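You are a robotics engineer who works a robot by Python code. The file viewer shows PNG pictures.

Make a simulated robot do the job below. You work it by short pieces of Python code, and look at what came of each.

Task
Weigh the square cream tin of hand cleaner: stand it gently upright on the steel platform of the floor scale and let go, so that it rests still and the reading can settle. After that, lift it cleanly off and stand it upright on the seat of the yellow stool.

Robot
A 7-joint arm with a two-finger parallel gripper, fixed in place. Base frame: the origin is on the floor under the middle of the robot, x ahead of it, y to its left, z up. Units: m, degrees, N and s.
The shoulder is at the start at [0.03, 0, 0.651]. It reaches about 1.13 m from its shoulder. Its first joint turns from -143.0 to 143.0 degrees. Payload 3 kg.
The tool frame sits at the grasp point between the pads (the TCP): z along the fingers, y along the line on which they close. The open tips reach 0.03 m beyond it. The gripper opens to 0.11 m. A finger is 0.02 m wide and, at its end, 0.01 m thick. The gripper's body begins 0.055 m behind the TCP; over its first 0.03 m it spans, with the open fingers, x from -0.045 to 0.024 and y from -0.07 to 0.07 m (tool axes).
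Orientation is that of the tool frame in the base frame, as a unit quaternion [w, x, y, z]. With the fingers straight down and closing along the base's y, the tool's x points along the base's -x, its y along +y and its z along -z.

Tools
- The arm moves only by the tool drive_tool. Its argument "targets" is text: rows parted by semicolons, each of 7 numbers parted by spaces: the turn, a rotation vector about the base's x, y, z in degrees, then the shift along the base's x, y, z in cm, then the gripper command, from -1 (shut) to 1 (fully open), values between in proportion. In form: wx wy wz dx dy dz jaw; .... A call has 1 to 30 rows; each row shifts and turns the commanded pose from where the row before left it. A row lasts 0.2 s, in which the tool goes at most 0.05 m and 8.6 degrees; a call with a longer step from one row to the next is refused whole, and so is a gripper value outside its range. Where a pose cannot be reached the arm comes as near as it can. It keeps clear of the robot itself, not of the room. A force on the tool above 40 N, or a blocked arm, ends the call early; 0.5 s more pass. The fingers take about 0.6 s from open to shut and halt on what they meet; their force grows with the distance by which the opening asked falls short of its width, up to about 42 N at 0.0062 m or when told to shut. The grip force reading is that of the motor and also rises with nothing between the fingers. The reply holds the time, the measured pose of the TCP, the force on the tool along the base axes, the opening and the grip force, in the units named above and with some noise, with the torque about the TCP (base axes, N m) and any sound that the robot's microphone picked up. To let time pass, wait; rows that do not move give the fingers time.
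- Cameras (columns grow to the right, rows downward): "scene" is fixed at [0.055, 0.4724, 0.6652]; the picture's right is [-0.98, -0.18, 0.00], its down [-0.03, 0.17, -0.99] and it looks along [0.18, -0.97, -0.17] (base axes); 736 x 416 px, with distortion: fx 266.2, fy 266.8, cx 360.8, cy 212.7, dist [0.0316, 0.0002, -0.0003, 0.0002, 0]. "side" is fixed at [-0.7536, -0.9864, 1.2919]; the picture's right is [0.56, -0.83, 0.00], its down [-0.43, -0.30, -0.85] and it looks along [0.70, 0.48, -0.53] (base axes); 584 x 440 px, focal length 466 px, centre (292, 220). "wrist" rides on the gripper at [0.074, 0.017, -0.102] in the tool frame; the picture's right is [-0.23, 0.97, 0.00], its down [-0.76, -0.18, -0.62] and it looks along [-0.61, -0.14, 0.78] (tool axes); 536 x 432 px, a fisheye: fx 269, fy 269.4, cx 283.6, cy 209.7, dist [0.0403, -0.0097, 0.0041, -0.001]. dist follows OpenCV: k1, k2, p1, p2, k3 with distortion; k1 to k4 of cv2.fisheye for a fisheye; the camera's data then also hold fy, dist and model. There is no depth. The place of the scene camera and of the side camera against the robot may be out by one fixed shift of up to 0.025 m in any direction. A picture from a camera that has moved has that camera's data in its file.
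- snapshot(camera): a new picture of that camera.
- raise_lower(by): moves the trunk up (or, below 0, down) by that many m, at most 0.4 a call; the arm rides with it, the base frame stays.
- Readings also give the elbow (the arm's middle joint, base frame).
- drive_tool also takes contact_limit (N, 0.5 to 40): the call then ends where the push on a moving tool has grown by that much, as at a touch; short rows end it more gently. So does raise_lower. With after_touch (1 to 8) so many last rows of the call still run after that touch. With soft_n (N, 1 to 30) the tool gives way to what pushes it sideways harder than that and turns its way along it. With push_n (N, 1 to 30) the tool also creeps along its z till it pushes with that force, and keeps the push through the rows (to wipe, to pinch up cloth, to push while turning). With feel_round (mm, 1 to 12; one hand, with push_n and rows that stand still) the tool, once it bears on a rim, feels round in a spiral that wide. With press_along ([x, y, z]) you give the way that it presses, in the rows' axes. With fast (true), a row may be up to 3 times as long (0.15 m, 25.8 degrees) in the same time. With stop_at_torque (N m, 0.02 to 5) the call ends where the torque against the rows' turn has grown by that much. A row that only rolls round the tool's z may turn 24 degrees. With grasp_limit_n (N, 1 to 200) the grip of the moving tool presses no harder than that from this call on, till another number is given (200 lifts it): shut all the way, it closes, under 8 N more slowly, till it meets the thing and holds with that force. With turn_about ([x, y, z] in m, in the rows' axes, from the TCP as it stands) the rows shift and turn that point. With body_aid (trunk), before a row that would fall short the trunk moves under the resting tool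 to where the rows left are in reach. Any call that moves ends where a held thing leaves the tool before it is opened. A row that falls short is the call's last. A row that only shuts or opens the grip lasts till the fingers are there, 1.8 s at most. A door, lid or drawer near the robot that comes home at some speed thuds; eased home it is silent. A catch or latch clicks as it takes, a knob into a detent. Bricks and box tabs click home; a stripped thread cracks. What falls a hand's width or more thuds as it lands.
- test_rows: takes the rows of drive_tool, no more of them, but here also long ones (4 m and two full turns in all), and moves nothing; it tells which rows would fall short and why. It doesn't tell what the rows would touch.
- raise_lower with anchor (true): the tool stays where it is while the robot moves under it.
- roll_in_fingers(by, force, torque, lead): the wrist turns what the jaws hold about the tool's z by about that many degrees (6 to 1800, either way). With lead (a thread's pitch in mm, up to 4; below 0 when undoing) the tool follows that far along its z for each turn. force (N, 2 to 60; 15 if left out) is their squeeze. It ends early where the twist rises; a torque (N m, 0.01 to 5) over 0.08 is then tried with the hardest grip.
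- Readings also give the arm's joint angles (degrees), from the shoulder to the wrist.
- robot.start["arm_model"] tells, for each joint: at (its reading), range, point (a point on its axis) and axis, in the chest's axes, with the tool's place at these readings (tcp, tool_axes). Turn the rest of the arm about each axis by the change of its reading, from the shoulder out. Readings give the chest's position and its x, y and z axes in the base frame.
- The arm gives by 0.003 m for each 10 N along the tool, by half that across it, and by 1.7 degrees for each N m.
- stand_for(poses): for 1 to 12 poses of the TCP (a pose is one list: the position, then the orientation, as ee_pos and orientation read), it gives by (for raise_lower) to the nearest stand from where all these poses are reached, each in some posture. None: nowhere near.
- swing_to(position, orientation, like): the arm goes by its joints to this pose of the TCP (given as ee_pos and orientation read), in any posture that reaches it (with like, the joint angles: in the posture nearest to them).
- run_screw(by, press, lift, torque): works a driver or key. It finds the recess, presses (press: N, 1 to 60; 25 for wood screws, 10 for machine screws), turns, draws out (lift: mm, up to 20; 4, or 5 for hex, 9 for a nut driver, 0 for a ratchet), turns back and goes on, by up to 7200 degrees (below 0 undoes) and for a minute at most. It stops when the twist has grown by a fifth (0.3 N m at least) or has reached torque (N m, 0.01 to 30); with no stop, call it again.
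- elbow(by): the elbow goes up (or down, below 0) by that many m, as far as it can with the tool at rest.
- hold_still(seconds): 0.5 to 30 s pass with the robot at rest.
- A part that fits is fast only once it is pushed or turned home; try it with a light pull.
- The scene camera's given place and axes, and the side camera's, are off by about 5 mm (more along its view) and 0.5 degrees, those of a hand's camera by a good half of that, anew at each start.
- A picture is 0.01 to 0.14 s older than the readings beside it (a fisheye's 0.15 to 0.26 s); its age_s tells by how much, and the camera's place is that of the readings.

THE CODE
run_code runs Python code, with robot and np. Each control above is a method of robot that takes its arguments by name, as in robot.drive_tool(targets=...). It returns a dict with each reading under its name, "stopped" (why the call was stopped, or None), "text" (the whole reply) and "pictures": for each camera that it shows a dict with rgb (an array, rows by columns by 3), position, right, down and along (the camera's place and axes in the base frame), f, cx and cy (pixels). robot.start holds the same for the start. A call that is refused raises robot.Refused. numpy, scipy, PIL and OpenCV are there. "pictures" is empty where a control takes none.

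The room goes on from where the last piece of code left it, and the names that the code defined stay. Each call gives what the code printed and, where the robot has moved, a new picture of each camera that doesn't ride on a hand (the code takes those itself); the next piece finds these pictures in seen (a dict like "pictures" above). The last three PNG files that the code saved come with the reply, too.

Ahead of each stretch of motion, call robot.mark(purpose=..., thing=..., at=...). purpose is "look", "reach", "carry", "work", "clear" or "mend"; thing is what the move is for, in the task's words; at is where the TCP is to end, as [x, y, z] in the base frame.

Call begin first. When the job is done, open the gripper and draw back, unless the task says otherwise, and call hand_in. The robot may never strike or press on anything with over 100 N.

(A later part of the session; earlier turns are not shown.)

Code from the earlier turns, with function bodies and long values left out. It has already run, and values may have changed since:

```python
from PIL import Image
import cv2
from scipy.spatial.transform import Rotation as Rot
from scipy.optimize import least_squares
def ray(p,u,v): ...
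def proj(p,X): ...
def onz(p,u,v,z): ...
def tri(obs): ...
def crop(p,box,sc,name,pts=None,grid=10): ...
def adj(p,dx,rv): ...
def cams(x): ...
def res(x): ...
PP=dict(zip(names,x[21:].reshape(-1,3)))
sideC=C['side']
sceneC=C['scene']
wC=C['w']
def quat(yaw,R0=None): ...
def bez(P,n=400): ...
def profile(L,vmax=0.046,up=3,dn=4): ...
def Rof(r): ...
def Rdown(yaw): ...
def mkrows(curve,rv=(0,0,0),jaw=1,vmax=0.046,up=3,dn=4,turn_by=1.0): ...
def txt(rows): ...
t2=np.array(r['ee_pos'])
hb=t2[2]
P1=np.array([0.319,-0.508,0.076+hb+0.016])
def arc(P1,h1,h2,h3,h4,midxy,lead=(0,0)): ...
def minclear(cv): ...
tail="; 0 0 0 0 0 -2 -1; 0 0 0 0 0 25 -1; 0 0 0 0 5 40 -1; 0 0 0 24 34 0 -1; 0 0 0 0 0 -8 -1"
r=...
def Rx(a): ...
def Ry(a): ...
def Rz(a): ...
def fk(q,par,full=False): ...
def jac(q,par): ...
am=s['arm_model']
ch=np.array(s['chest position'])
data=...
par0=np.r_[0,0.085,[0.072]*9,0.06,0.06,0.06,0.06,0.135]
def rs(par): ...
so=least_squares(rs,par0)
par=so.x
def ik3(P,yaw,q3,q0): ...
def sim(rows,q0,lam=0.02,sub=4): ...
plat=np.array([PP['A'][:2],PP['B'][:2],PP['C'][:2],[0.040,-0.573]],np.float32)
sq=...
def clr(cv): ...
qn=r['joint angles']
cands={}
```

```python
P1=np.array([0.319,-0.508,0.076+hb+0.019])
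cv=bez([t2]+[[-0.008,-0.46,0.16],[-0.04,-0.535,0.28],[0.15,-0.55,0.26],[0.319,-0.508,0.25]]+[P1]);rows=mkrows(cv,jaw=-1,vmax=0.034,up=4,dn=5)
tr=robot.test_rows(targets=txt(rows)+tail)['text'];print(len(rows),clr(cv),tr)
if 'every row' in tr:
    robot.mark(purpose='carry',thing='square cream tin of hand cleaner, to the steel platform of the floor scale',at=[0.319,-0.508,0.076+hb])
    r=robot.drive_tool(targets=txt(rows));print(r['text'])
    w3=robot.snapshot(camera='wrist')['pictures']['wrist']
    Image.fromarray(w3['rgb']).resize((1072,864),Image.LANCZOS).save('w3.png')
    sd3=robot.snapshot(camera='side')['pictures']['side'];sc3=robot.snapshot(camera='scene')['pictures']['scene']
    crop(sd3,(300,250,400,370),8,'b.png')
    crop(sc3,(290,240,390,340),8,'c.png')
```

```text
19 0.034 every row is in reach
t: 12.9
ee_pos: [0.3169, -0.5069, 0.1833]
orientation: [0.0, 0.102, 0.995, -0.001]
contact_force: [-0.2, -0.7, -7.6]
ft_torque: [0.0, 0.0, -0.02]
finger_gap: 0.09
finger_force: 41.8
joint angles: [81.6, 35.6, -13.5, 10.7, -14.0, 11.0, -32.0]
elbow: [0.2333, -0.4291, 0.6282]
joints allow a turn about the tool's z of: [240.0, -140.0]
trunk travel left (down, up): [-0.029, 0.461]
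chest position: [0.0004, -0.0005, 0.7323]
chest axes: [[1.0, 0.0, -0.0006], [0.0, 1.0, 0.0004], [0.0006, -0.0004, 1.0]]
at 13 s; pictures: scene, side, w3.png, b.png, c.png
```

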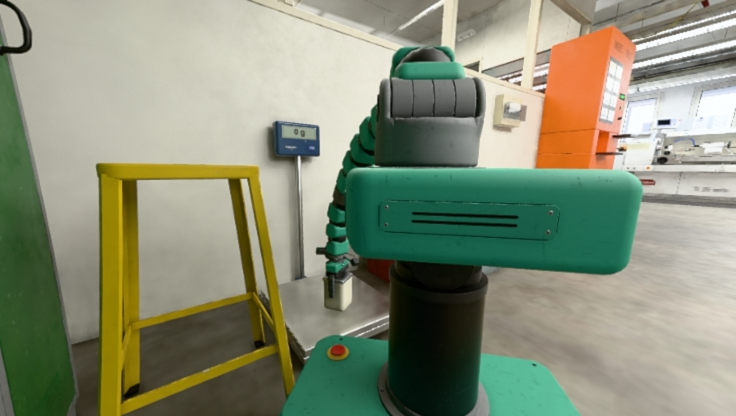

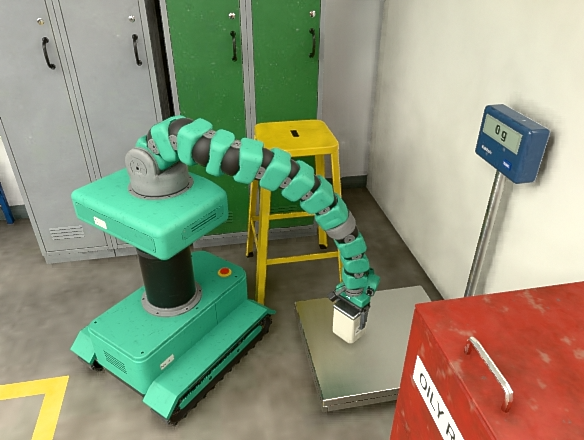

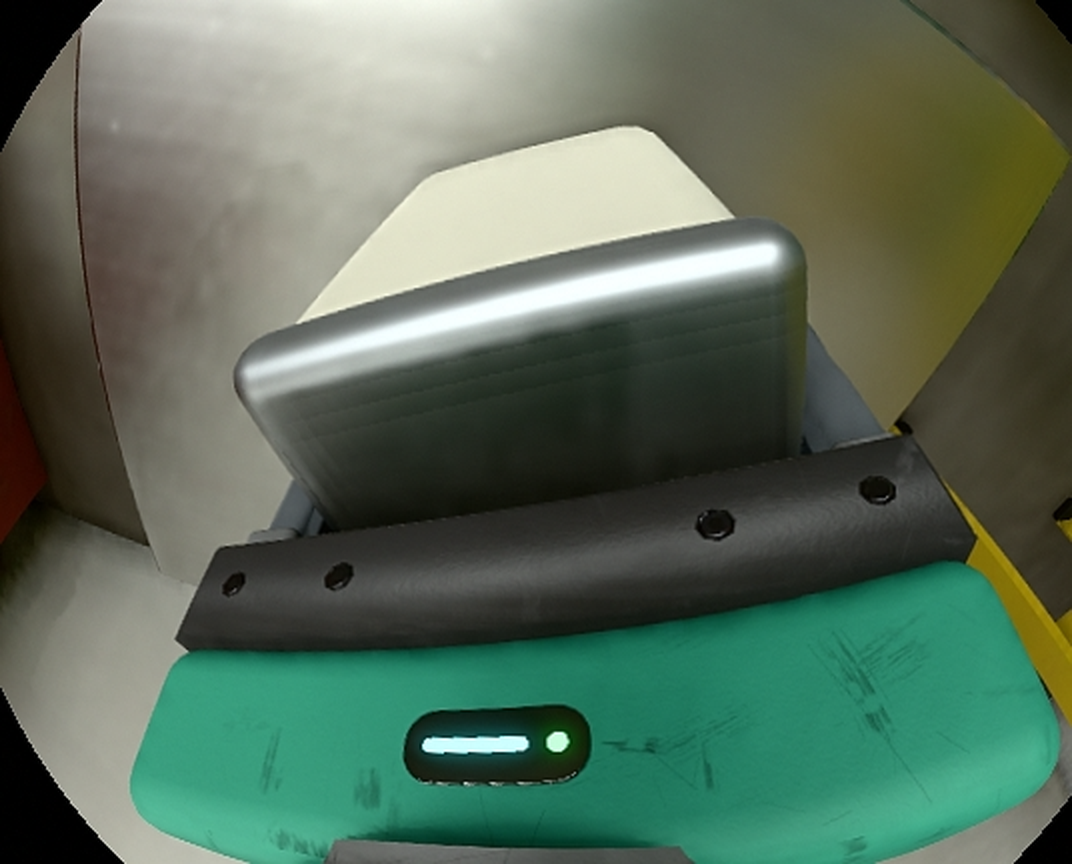

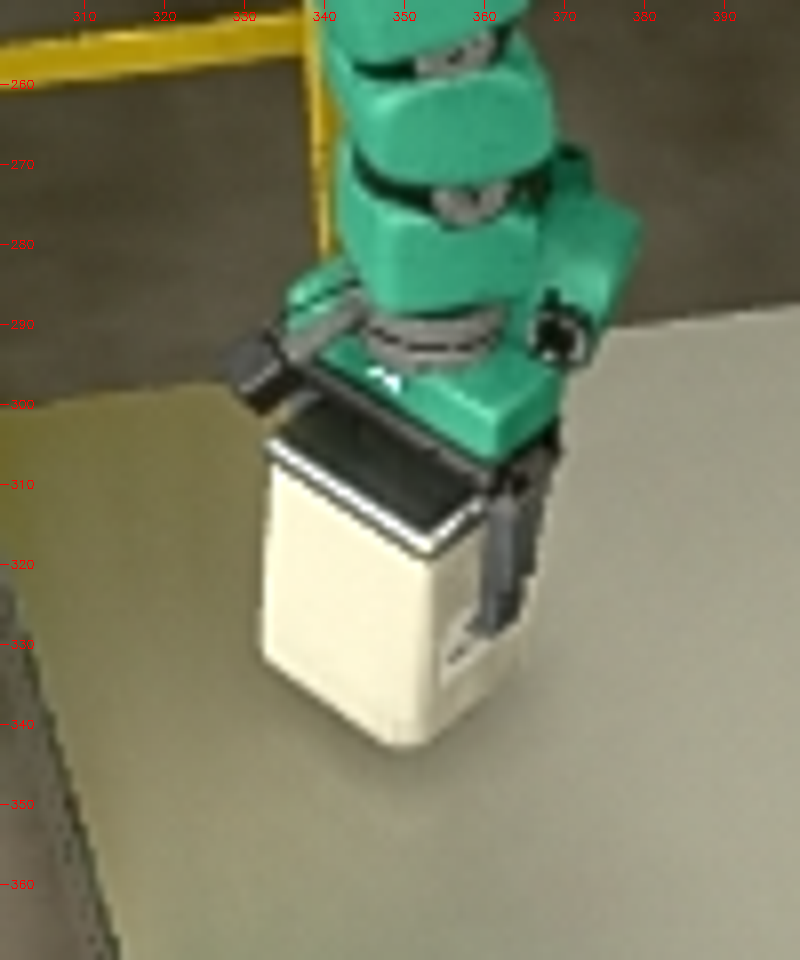

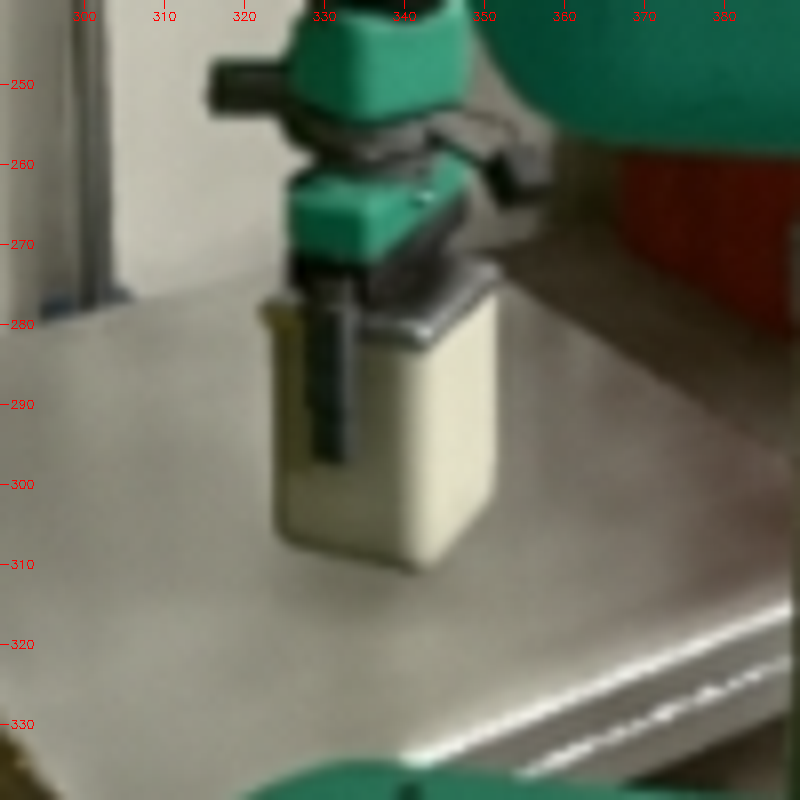

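```python
rows=[[0,0,0,0,0,-d,-1] for d in [0.4,0.4,0.3]+[0.2]*10]
print(robot.test_rows(targets=txt(rows))['text'])
r=robot.drive_tool(targets=txt(rows),contact_limit=4);print(r['text'])
crop(robot.snapshot(camera='side')['pictures']['side'],(465,95,560,190),6,'b.png',grid=0)
```

```text
every row is in reach
t: 14.7
ee_pos: [0.3181, -0.5081, 0.1692]
orientation: [0.0, 0.102, 0.995, -0.001]
contact_force: [0.1, 0.3, -8.6]
ft_torque: [-0.01, -0.01, 0.0]
finger_gap: 0.09
finger_force: 42.3
joint angles: [77.7, 36.3, -10.9, 10.1, -12.9, 10.8, -34.4]
elbow: [0.2398, -0.428, 0.6138]
joints allow a turn about the tool's z of: [240.0, -140.0]
trunk travel left (down, up): [-0.029, 0.461]
chest position: [0.0005, 0.0008, 0.7329]
chest axes: [[1.0, 0.0, -0.0006], [0.0, 1.0, 0.0004], [0.0006, -0.0004, 1.0]]
stopped in row 6: the force on the tool changed by as much as was asked; the commanded pose now lies on the row's line, as far along as the tool got
at 15 s; pictures: scene, side, b.png
```

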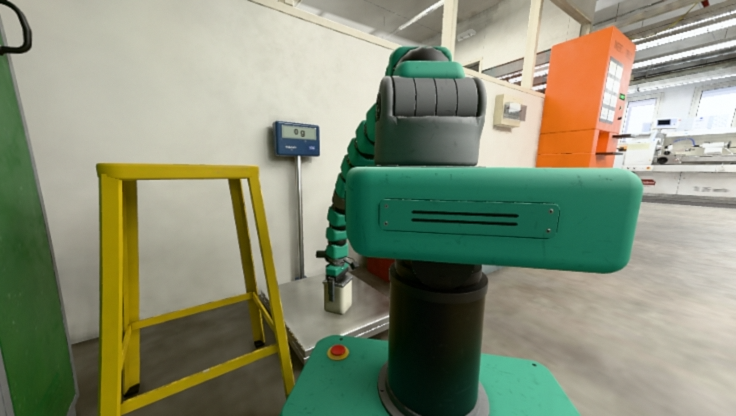

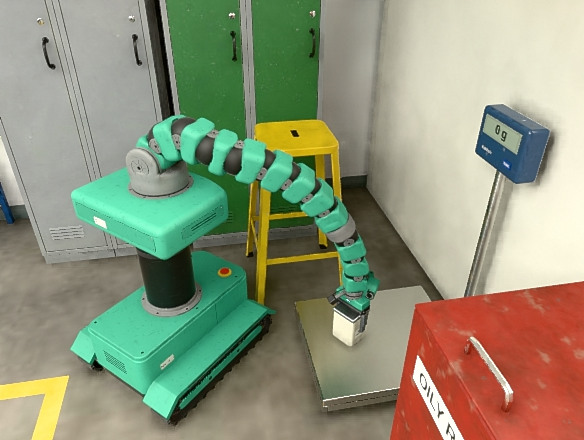

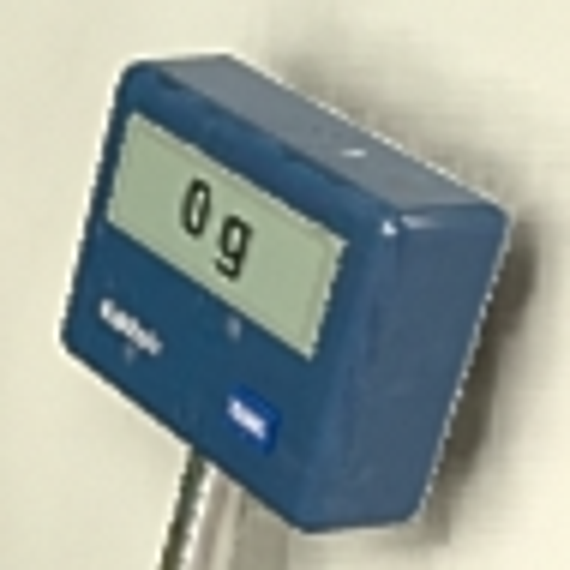

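```python
r=robot.drive_tool(targets="0 0 0 0 0 -0.15 -1; 0 0 0 0 0 -0.15 -1");print(r['text'])
crop(robot.snapshot(camera='side')['pictures']['side'],(465,95,560,190),6,'b.png',grid=0)
```

```text
t: 15.3
ee_pos: [0.3182, -0.5084, 0.1691]
orientation: [0.001, 0.102, 0.995, -0.001]
contact_force: [-0.6, 1.0, 1.4]
ft_torque: [0.16, 0.23, 0.03]
finger_gap: 0.09
finger_force: 42.2
joint angles: [77.8, 36.3, -10.9, 10.1, -12.9, 10.8, -34.5]
elbow: [0.2398, -0.428, 0.6138]
joints allow a turn about the tool's z of: [240.0, -140.0]
trunk travel left (down, up): [-0.029, 0.461]
chest position: [0.0004, 0.001, 0.7331]
chest axes: [[1.0, 0.0, -0.0003], [0.0, 1.0, 0.0], [0.0003, 0.0, 1.0]]
at 15 s; pictures: scene, side, b.png
```

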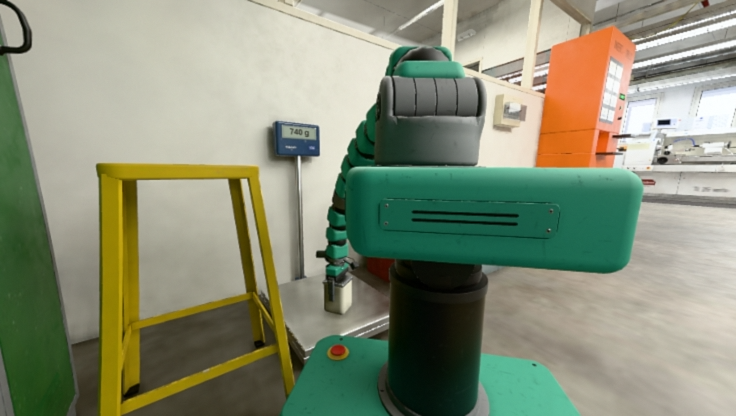

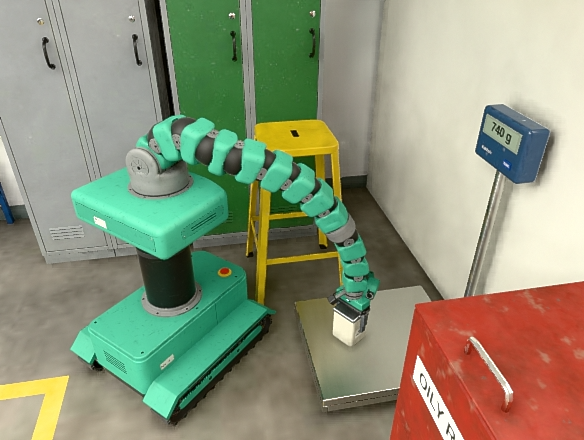

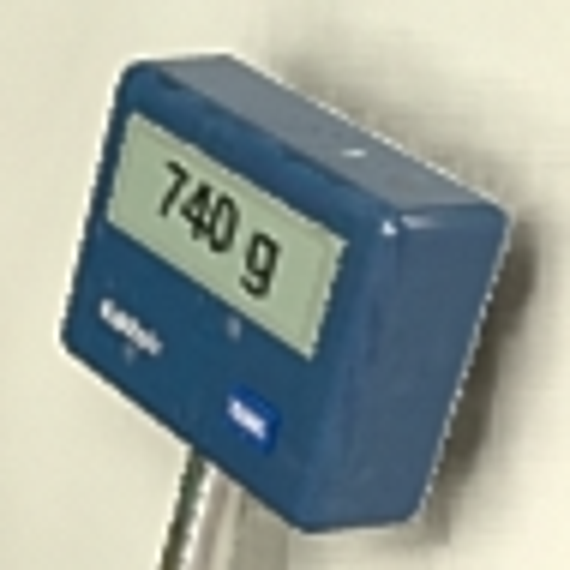

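```python
robot.mark(purpose='clear',thing='square cream tin of hand cleaner, let go on the scale while the reading settles',at=list(r['ee_pos']))
r=robot.drive_tool(targets="0 0 0 0 0 0 1");print(r['text'])
ims=[]
def disp():
    o=robot.snapshot(camera='side');return np.array(Image.fromarray(o['pictures']['side']['rgb']).crop((465,95,560,190)).resize((475,475),Image.BICUBIC))
ims.append(disp())
r=robot.hold_still(seconds=2.0);ims.append(disp())
r=robot.hold_still(seconds=1.0);print(r['text']);ims.append(disp())
Image.fromarray(np.hstack(ims)).save('b.png')
w4=robot.snapshot(camera='wrist')['pictures']['wrist']
Image.fromarray(w4['rgb']).resize((1072,864),Image.LANCZOS).save('w4.png')
```

```text
t: 16.6
ee_pos: [0.3182, -0.5082, 0.169]
orientation: [0.0, 0.102, 0.995, -0.001]
contact_force: [-0.4, -0.2, -0.1]
mean force: [0.0, 0.51, -1.55]
ft_torque: [0.01, -0.01, -0.01]
finger_gap: 0.1099
finger_force: 0.0
joint angles: [77.7, 36.3, -10.8, 10.1, -12.9, 10.8, -34.5]
elbow: [0.2398, -0.428, 0.6138]
joints allow a turn about the tool's z of: [240.0, -140.0]
trunk travel left (down, up): [-0.029, 0.461]
chest position: [0.0004, 0.001, 0.733]
chest axes: [[1.0, 0.0, -0.0004], [0.0, 1.0, 0.0001], [0.0004, -0.0001, 1.0]]
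t: 19.6
ee_pos: [0.3181, -0.5081, 0.169]
orientation: [0.0, 0.102, 0.995, -0.001]
contact_force: [0.6, -1.0, 0.8]
mean force: [0.34, 0.16, -0.26]
ft_torque: [0.02, 0.02, -0.02]
finger_gap: 0.1099
finger_force: 0.1
joint angles: [77.7, 36.3, -10.8, 10.1, -12.9, 10.8, -34.5]
elbow: [0.2398, -0.428, 0.6138]
trunk travel left (down, up): [-0.029, 0.461]
chest position: [0.0004, 0.001, 0.733]
chest axes: [[1.0, 0.0, -0.0004], [0.0, 1.0, 0.0001], [0.0004, -0.0001, 1.0]]
at 20 s; pictures: scene, side, b.png, w4.png
```

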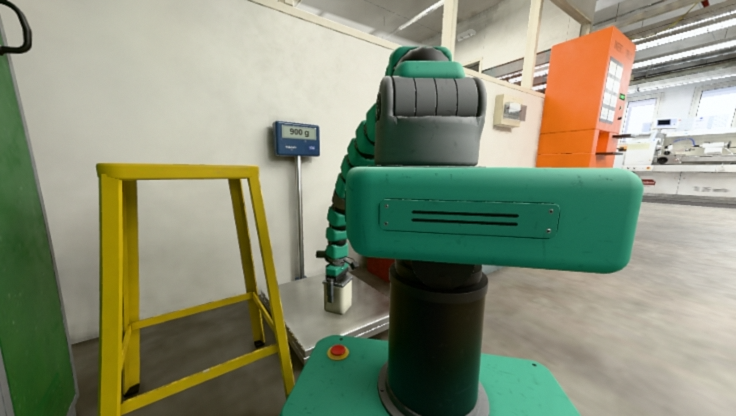

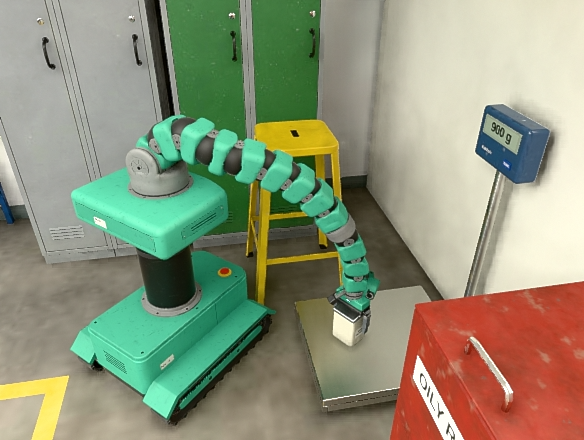

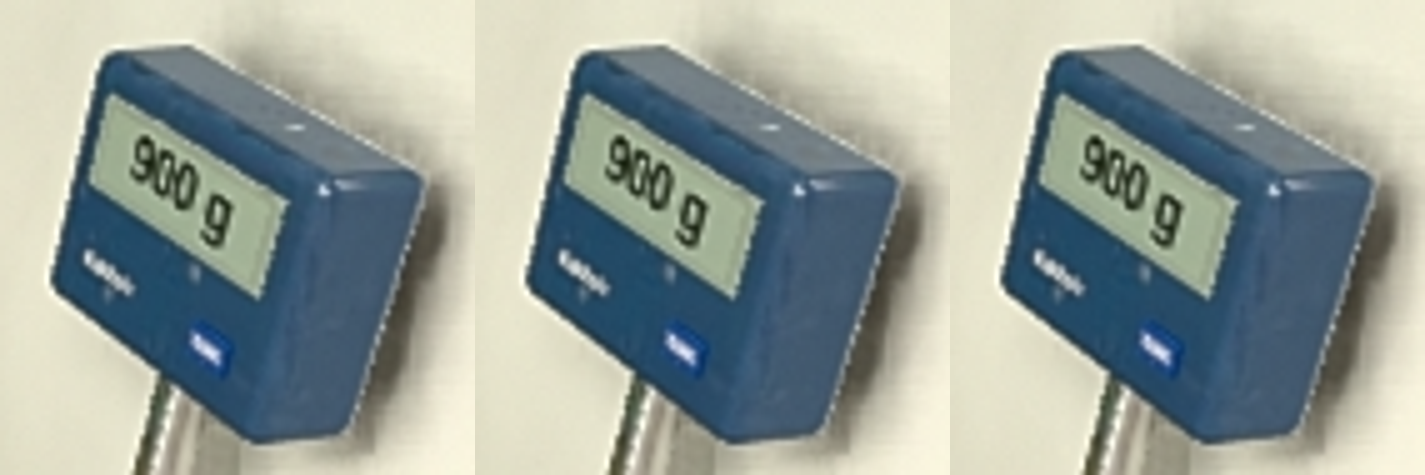

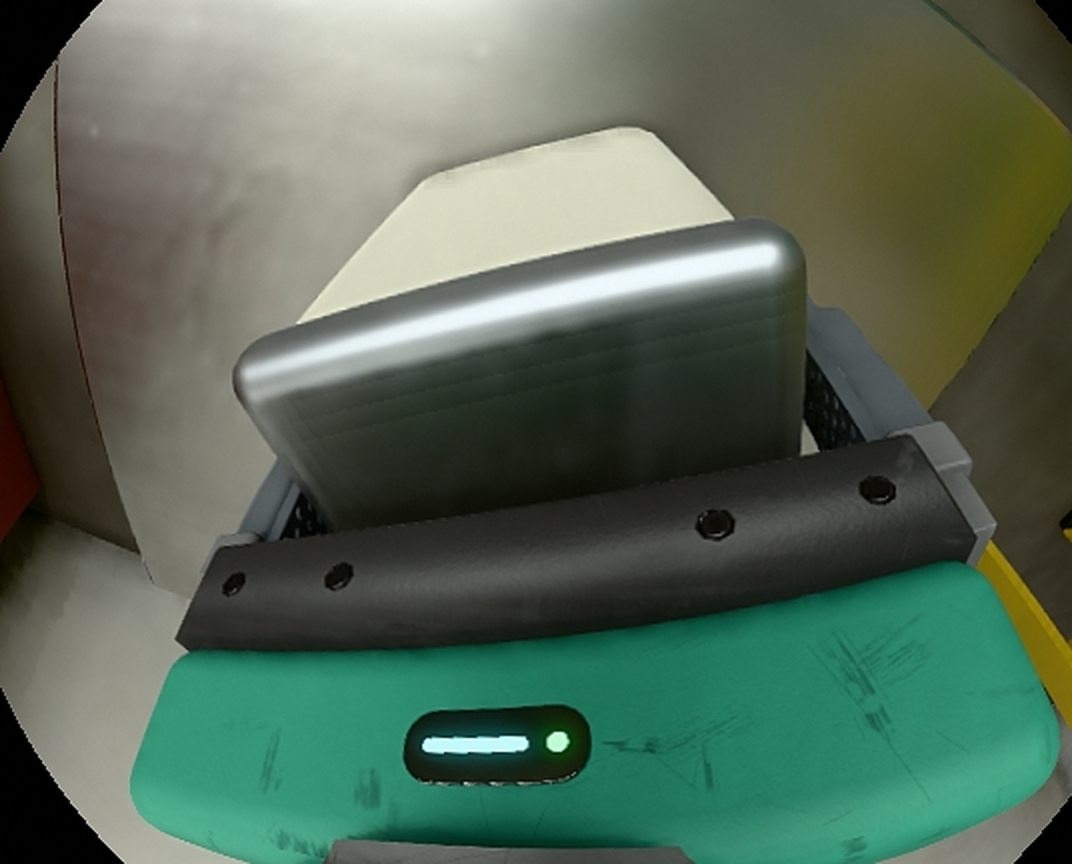

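```python
zs=0.655
seat=np.array([onz(sideC,u,v,zs) for u,v in[(252,123.3),(320.5,118.7),(340,145),(262,152)]]);print(seat,seat.mean(0),[round(float(np.linalg.norm(seat[i]-seat[i-1])),3) for i in range(4)])
feet=np.array([onz(wC,*uv,0) for uv in[(371,42),(318,114)]]);print('feet',feet)
crop(sceneC,(85,140,275,200),7,'a.png',pts=proj(sceneC,seat))
t4=np.array(r['ee_pos'])
S1=np.array([0.562,-0.116,zs+hb+0.022])
cv=bez([t4,[t4[0],t4[1],0.45],[0.31,-0.50,0.85],[0.33,-0.46,0.92],[0.53,-0.2,0.86],[S1[0],S1[1],0.86],S1])
rows=mkrows(cv,rv=(0,0,0),jaw=-1,vmax=0.047,up=4,dn=5)
sp=seat[:,:2].astype(np.float32)*1000
pts=t4+np.cumsum(np.array(rows)[:,3:6],0)/100
Q=sim(rows,r['joint angles'])
for q,jq in zip(pts,Q):
    L=fk(jq,par,True)[3][:-1]
    dl=min(np.hypot(max(0,-cv2.pointPolygonTest(sp,tuple(map(float,l[:2]*1000)),True)/1000),max(0,l[2]-zs)) for l in L)
    print(q,'to seat',round(-cv2.pointPolygonTest(sp,tuple(map(float,q[:2]*1000)),True)/1000,3),'bottom over seat',round(q[2]-hb-zs,3),'links',round(dl,3),jq.round(0))
print(len(rows),robot.test_rows(targets=txt(rows[:30]))['text'])
```

```text
[[ 0.5549  0.0744  0.655 ]
 [ 0.7469 -0.1124  0.655 ]
 [ 0.5618 -0.3026  0.655 ]
 [ 0.363  -0.1196  0.655 ]] [ 0.5567 -0.1151  0.655 ] [0.273, 0.268, 0.265, 0.27]
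feet [[ 0.3214 -0.1177  0.    ]
 [ 0.5688 -0.3635  0.    ]]
[ 0.3181 -0.5081  0.178 ] to seat 0.316 bottom over seat -0.566 links 0.303 [ 78.  36. -11.  11. -12.  11. -34.]
[ 0.3181 -0.5081  0.1961] to seat 0.316 bottom over seat -0.548 links 0.308 [ 79.  35. -12.  12. -11.  10. -34.]
[ 0.318  -0.508   0.2231] to seat 0.316 bottom over seat -0.521 links 0.311 [ 80.  33. -13.  13.  -8.  10. -35.]
[ 0.3179 -0.5077  0.2592] to seat 0.316 bottom over seat -0.485 links 0.311 [ 82.  31. -16.  14.  -3.  10. -36.]
[ 0.3178 -0.5071  0.3043] to seat 0.316 bottom over seat -0.439 links 0.308 [ 84.  29. -19.  16.   5.  10. -40.]
[ 0.3178 -0.5062  0.3493] to seat 0.315 bottom over seat -0.394 links 0.308 [ 85.  26. -21.  17.  14.  11. -45.]
[ 0.3179 -0.5047  0.3944] to seat 0.314 bottom over seat -0.349 links 0.309 [ 85.  24. -22.  18.  23.  12. -50.]
[ 0.3185 -0.5027  0.4394] to seat 0.312 bottom over seat -0.304 links 0.311 [ 84.  21. -22.  19.  30.  13. -55.]
[ 0.3195 -0.4998  0.4844] to seat 0.309 bottom over seat -0.259 links 0.31 [ 81.  19. -21.  20.  33.  14. -58.]
[ 0.3211 -0.4959  0.5293] to seat 0.305 bottom over seat -0.214 links 0.307 [ 80.  17. -21.  20.  35.  15. -60.]
[ 0.3237 -0.4906  0.574 ] to seat 0.3 bottom over seat -0.17 links 0.306 [ 79.  15. -20.  20.  36.  17. -60.]
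[ 0.3275 -0.4835  0.6184] to seat 0.292 bottom over seat -0.125 links 0.31 [ 78.  14. -20.  20.  36.  18. -60.]
[ 0.3329 -0.474   0.6621] to seat 0.281 bottom over seat -0.082 links 0.317 [ 78.  12. -20.  20.  36.  20. -59.]
[ 0.3406 -0.4613  0.7046] to seat 0.267 bottom over seat -0.039 links 0.326 [ 77.  11. -20.  20.  36.  22. -58.]
[ 0.3513 -0.4443  0.745 ] to seat 0.247 bottom over seat 0.001 links 0.336 [ 77.   9. -20.  19.  37.  24. -56.]
[ 0.3656 -0.4221  0.7814] to seat 0.221 bottom over seat 0.038 links 0.344 [ 76.   8. -20.  19.  38.  26. -54.]
[ 0.384  -0.3944  0.8117] to seat 0.188 bottom over seat 0.068 links 0.349 [ 74.   7. -21.  18.  39.  27. -51.]
[ 0.4057 -0.362   0.8341] to seat 0.149 bottom over seat 0.09 links 0.35 [ 72.   6. -22.  18.  41.  29. -47.]
[ 0.4296 -0.3265  0.8482] to seat 0.107 bottom over seat 0.105 links 0.347 [ 70.   5. -22.  17.  43.  30. -43.]
[ 0.4544 -0.2895  0.8552] to seat 0.063 bottom over seat 0.112 links 0.343 [ 67.   5. -24.  17.  45.  30. -39.]
[ 0.4793 -0.252   0.8562] to seat 0.019 bottom over seat 0.112 links 0.338 [ 64.   5. -25.  16.  48.  31. -34.]
[ 0.5037 -0.2144  0.8518] to seat -0.026 bottom over seat 0.108 links 0.333 [ 62.   5. -26.  16.  50.  31. -29.]
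[ 0.5272 -0.1773  0.8417] to seat -0.069 bottom over seat 0.098 links 0.323 [ 59.   5. -27.  15.  52.  31. -24.]
[ 0.545  -0.1477  0.827 ] to seat -0.103 bottom over seat 0.083 links 0.309 [ 57.   5. -29.  15.  54.  31. -20.]
[ 0.5563 -0.1277  0.8079] to seat -0.125 bottom over seat 0.064 links 0.29 [ 55.   5. -30.  15.  56.  30. -17.]
[ 0.5609 -0.1185  0.788 ] to seat -0.129 bottom over seat 0.044 links 0.27 [ 54.   6. -31.  15.  57.  29. -17.]
[ 0.5619 -0.1162  0.7732] to seat -0.13 bottom over seat 0.03 links 0.255 [ 53.   6. -31.  16.  58.  29. -17.]
[ 0.562  -0.116   0.7657] to seat -0.13 bottom over seat 0.022 links 0.247 [ 53.   6. -31.  16.  58.  28. -18.]
28 every row is in reach
at 20 s; pictures: scene, side, a.png
```

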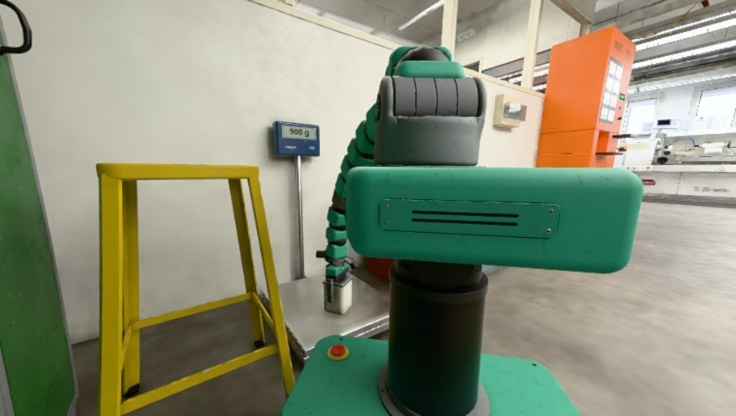

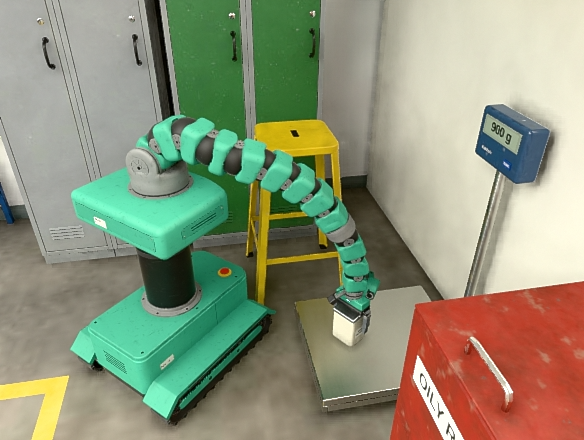

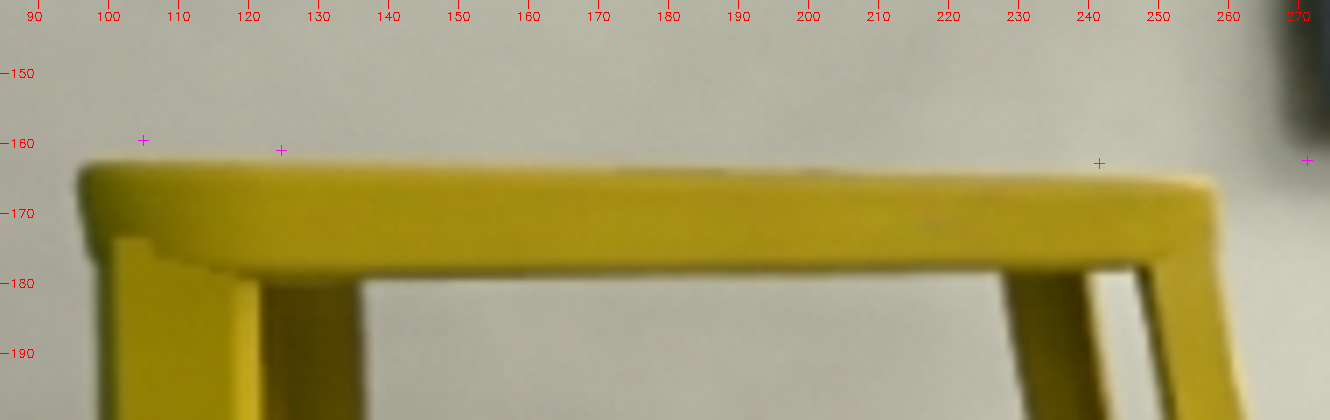

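```python
zs=0.651
S1=np.array([0.566,-0.112,zs+hb+0.019])
cv=bez([t4,[t4[0],t4[1],0.45],[0.315,-0.49,0.82],[0.35,-0.43,0.88],[0.54,-0.18,0.83],[S1[0],S1[1],0.83],S1])
rows=mkrows(cv,jaw=-1,vmax=0.047,up=4,dn=5)
pts=t4+np.cumsum(np.array(rows)[:,3:6],0)/100
cl=[(round(-cv2.pointPolygonTest(sp,tuple(map(float,q[:2]*1000)),True)/1000,3),round(float(q[2]-hb-zs),3)) for q in pts];print(cl[12:])
tr=robot.test_rows(targets=txt(rows+[[0,0,0,0,0,-2.5,-1]]))['text'];print(len(rows),tr)
if 'every row' in tr:
    robot.mark(purpose='reach',thing='square cream tin of hand cleaner',at=t4.tolist())
    r=robot.drive_tool(targets="0 0 0 0 0 0 -1");print(r['text'])
    if 0.085<r['finger_gap']<0.094 and r['finger_force']>30:
        robot.mark(purpose='carry',thing='square cream tin of hand cleaner, to the seat of the yellow stool',at=[0.566,-0.112,zs+hb])
        r=robot.drive_tool(targets=txt(rows));print(r['text'])
    w5=robot.snapshot(camera='wrist')['pictures']['wrist']
    Image.fromarray(w5['rgb']).resize((1072,864),Image.LANCZOS).save('w5.png')
    sd5=robot.snapshot(camera='side')['pictures']['side'];sc5=robot.snapshot(camera='scene')['pictures']['scene']
    crop(sd5,(240,60,350,165),8,'b.png')
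    crop(sc5,(130,85,250,185),9,'c.png')
```

```text
[(0.264, -0.082), (0.245, -0.041), (0.221, -0.004), (0.19, 0.028), (0.153, 0.053), (0.112, 0.071), (0.069, 0.082), (0.025, 0.087), (-0.019, 0.086), (-0.063, 0.081), (-0.099, 0.071), (-0.125, 0.058), (-0.129, 0.041), (-0.126, 0.026), (-0.126, 0.019)]
27 every row is in reach
t: 20.9
ee_pos: [0.318, -0.5079, 0.1688]
orientation: [0.0, 0.102, 0.995, -0.001]
contact_force: [0.3, 0.6, -0.1]
mean force: [0.05, -0.12, 0.02]
ft_torque: [0.12, -0.4, 0.02]
finger_gap: 0.09
finger_force: 41.3
joint angles: [77.6, 36.3, -10.8, 10.1, -12.9, 10.8, -34.4]
elbow: [0.2398, -0.428, 0.6138]
joints allow a turn about the tool's z of: [240.0, -140.0]
trunk travel left (down, up): [-0.029, 0.461]
chest position: [0.0004, 0.0009, 0.7329]
chest axes: [[1.0, 0.0, -0.0004], [0.0, 1.0, 0.0002], [0.0004, -0.0002, 1.0]]
t: 26.9
ee_pos: [0.5667, -0.1124, 0.754]
orientation: [0.0, 0.102, 0.995, 0.0]
contact_force: [-0.1, -0.5, -8.7]
ft_torque: [-0.02, -0.01, 0.02]
finger_gap: 0.09
finger_force: 41.9
joint angles: [48.3, 7.1, -29.8, 16.7, 54.4, 27.1, -16.6]
elbow: [0.3652, -0.0048, 1.0791]
joints allow a turn about the tool's z of: [180.0, -160.0]
trunk travel left (down, up): [-0.029, 0.461]
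chest position: [0.0016, -0.0006, 0.7359]
chest axes: [[1.0, 0.0, -0.001], [0.0, 1.0, 0.0002], [0.001, -0.0002, 1.0]]
at 27 s; pictures: scene, side, w5.png, b.png, c.png
```

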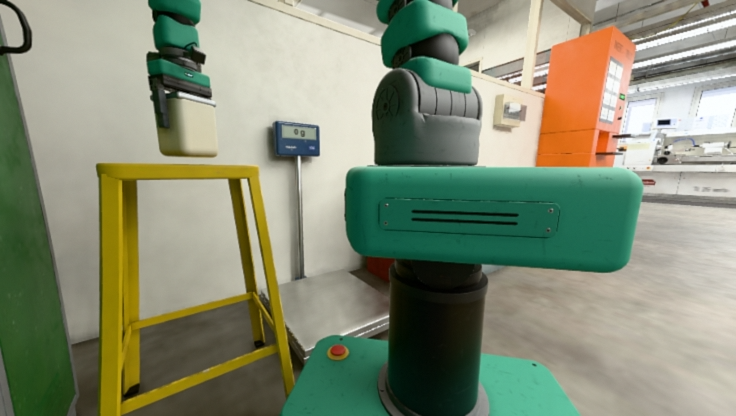

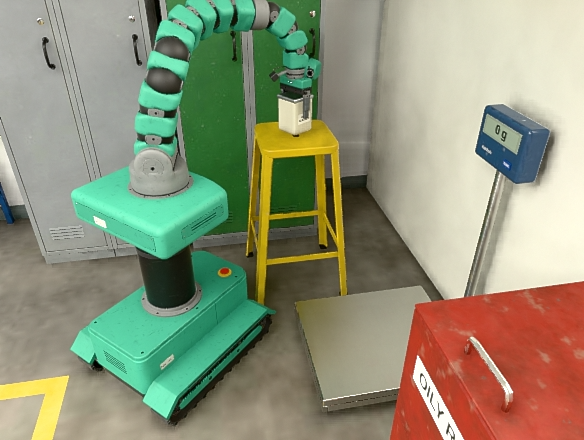

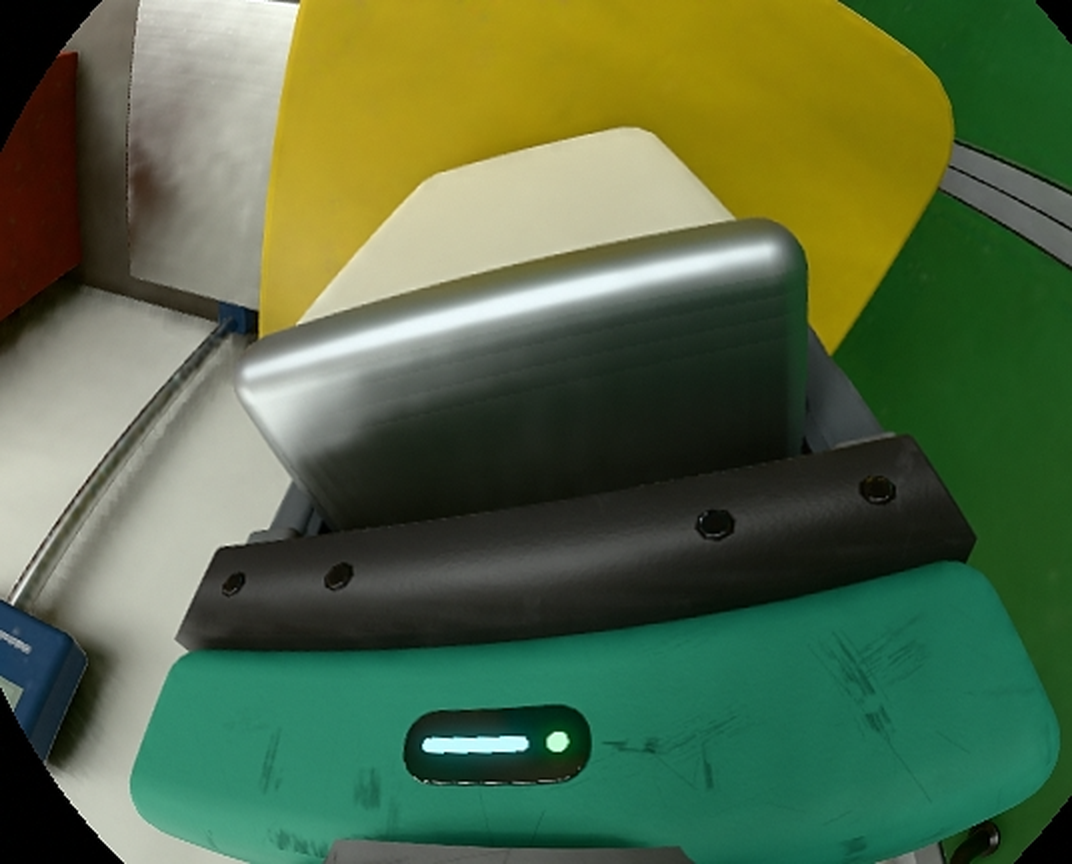

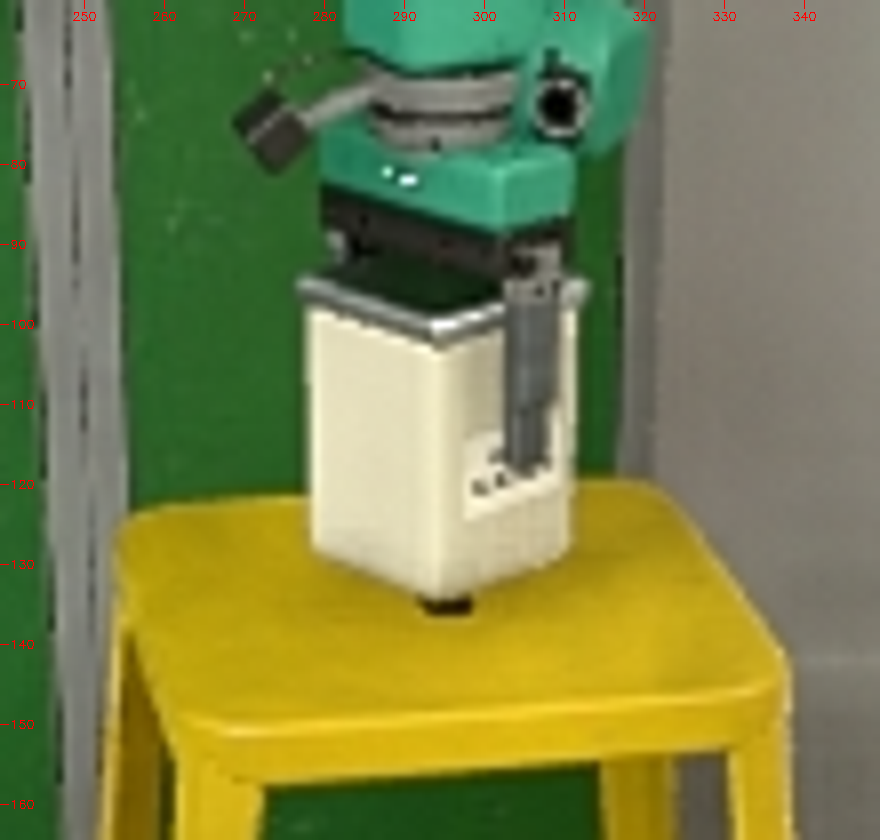

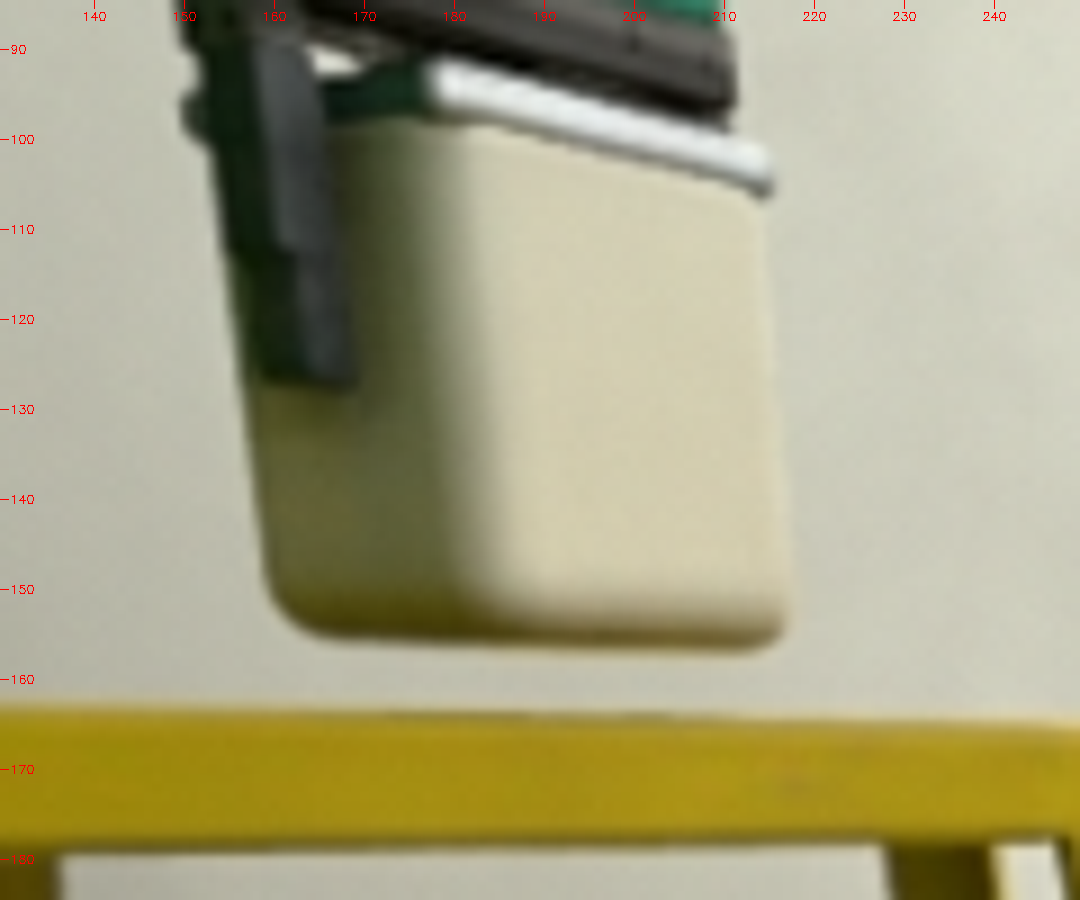

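```python
rows=[[0,0,0,0,0,-d,-1] for d in [0.4,0.4,0.35,0.25,0.2,0.15,0.1]]
r=robot.drive_tool(targets=txt(rows),contact_limit=14);print(r['text'])
crop(robot.snapshot(camera='scene')['pictures']['scene'],(130,85,250,185),9,'c.png')
```

```text
t: 28.7
ee_pos: [0.5658, -0.1123, 0.7386]
orientation: [0.0, 0.102, 0.995, -0.001]
contact_force: [-1.6, -0.3, -4.1]
ft_torque: [0.13, -0.08, 0.05]
finger_gap: 0.09
finger_force: 42.4
joint angles: [47.2, 7.5, -30.0, 17.3, 54.6, 26.3, -17.1]
elbow: [0.3713, -0.0048, 1.0699]
joints allow a turn about the tool's z of: [190.0, -160.0]
trunk travel left (down, up): [-0.029, 0.461]
chest position: [0.0014, -0.0005, 0.7359]
chest axes: [[1.0, 0.0, -0.0007], [0.0, 1.0, 0.0], [0.0007, 0.0, 1.0]]
at 29 s; pictures: scene, side, c.png
```

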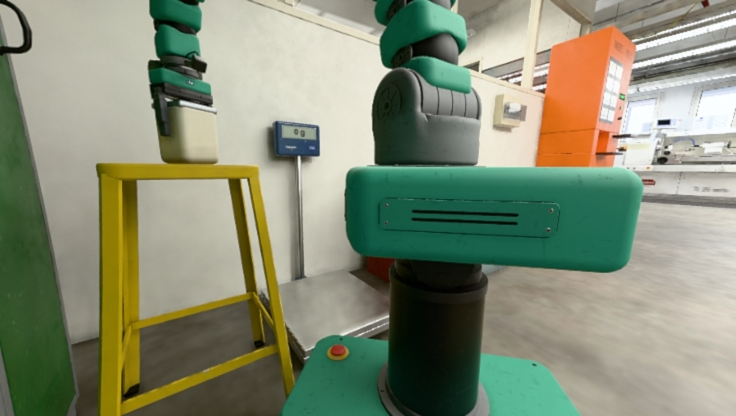

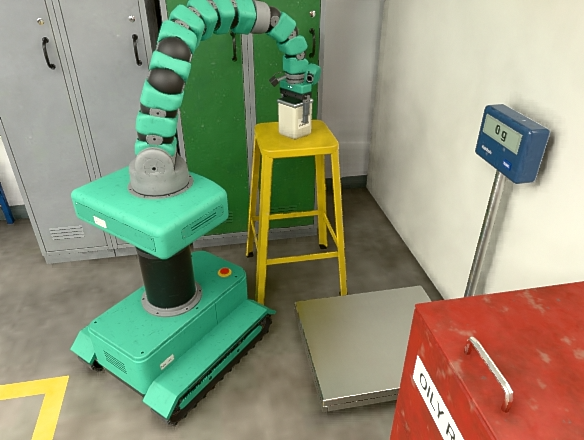

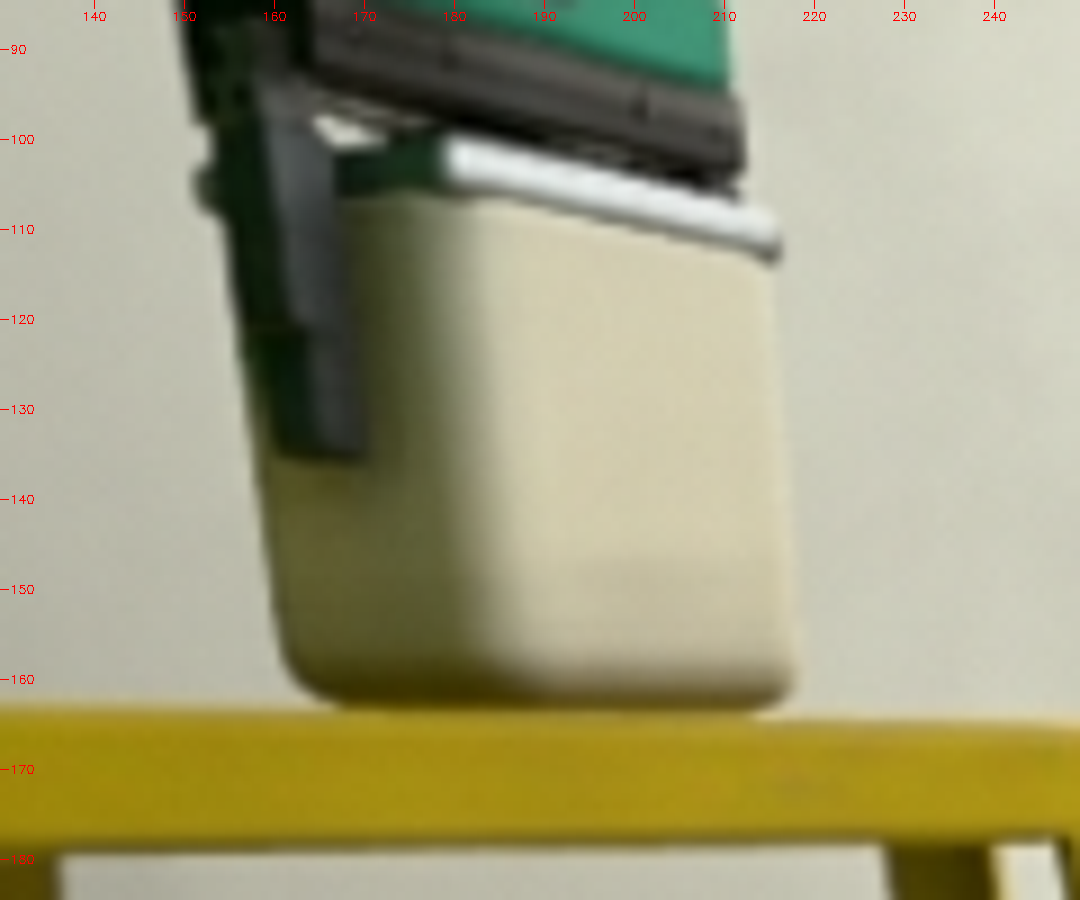

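```python
t6=np.array(r['ee_pos']);E=t6+[-0.06,0,0.19]
cv=bez([t6,t6+[0,0,0.1],t6+[0,0,0.14],t6+[0,0,0.17],E])
rows=mkrows(cv,jaw=1,vmax=0.04,up=2,dn=2)
print(np.cumsum(np.array(rows)[:,3:6],0))
tr=robot.test_rows(targets=txt(rows))['text'];print(tr)
if 'every row' in tr:
    robot.mark(purpose='clear',thing='square cream tin of hand cleaner',at=E.tolist())
    r=robot.drive_tool(targets="0 0 0 0 0 0 1");print(r['text'])
    if r['finger_gap']>0.107:
        r=robot.drive_tool(targets=txt(rows));print(r['text'])
    w6=robot.snapshot(camera='wrist')['pictures']['wrist']
    Image.fromarray(w6['rgb']).resize((1072,864),Image.LANCZOS).save('w6.png')
    crop(robot.snapshot(camera='side')['pictures']['side'],(230,20,350,165),6,'b.png')
    crop(robot.snapshot(camera='scene')['pictures']['scene'],(90,20,270,190),5,'c.png')
```

```text
[[-0.      0.      1.2111]
 [-0.0006  0.      3.6334]
 [-0.0141  0.      7.2667]
 [-0.119   0.     10.8982]
 [-0.6952 -0.     14.4757]
 [-2.7582  0.     17.3954]
 [-4.8658  0.     18.576 ]
 [-6.      0.     19.    ]]
every row is in reach
t: 29.7
ee_pos: [0.5662, -0.1127, 0.7384]
orientation: [0.0, 0.102, 0.995, -0.001]
contact_force: [-0.3, -0.5, 0.1]
mean force: [-0.49, 0.01, -2.33]
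ft_torque: [0.0, -0.02, -0.04]
finger_gap: 0.1096
finger_force: 0.1
joint angles: [47.2, 7.5, -30.0, 17.3, 54.5, 26.3, -17.1]
elbow: [0.3713, -0.0048, 1.0699]
joints allow a turn about the tool's z of: [190.0, -160.0]
trunk travel left (down, up): [-0.03, 0.46]
chest position: [0.0013, -0.0005, 0.7359]
chest axes: [[1.0, 0.0, -0.0006], [0.0, 1.0, 0.0], [0.0006, 0.0, 1.0]]
t: 31.8
ee_pos: [0.5054, -0.1113, 0.9268]
orientation: [0.001, 0.102, 0.995, -0.001]
contact_force: [-0.3, -0.9, 0.6]
ft_torque: [0.0, 0.01, 0.01]
finger_gap: 0.1096
finger_force: 0.0
joint angles: [53.7, 2.6, -23.8, 14.4, 49.0, 34.7, -17.8]
elbow: [0.294, 0.008, 1.1741]
joints allow a turn about the tool's z of: [190.0, -160.0]
trunk travel left (down, up): [-0.03, 0.46]
chest position: [0.0013, -0.0005, 0.7363]
chest axes: [[1.0, 0.0, -0.0005], [0.0, 1.0, 0.0], [0.0005, 0.0, 1.0]]
at 32 s; pictures: scene, side, w6.png, b.png, c.png
```

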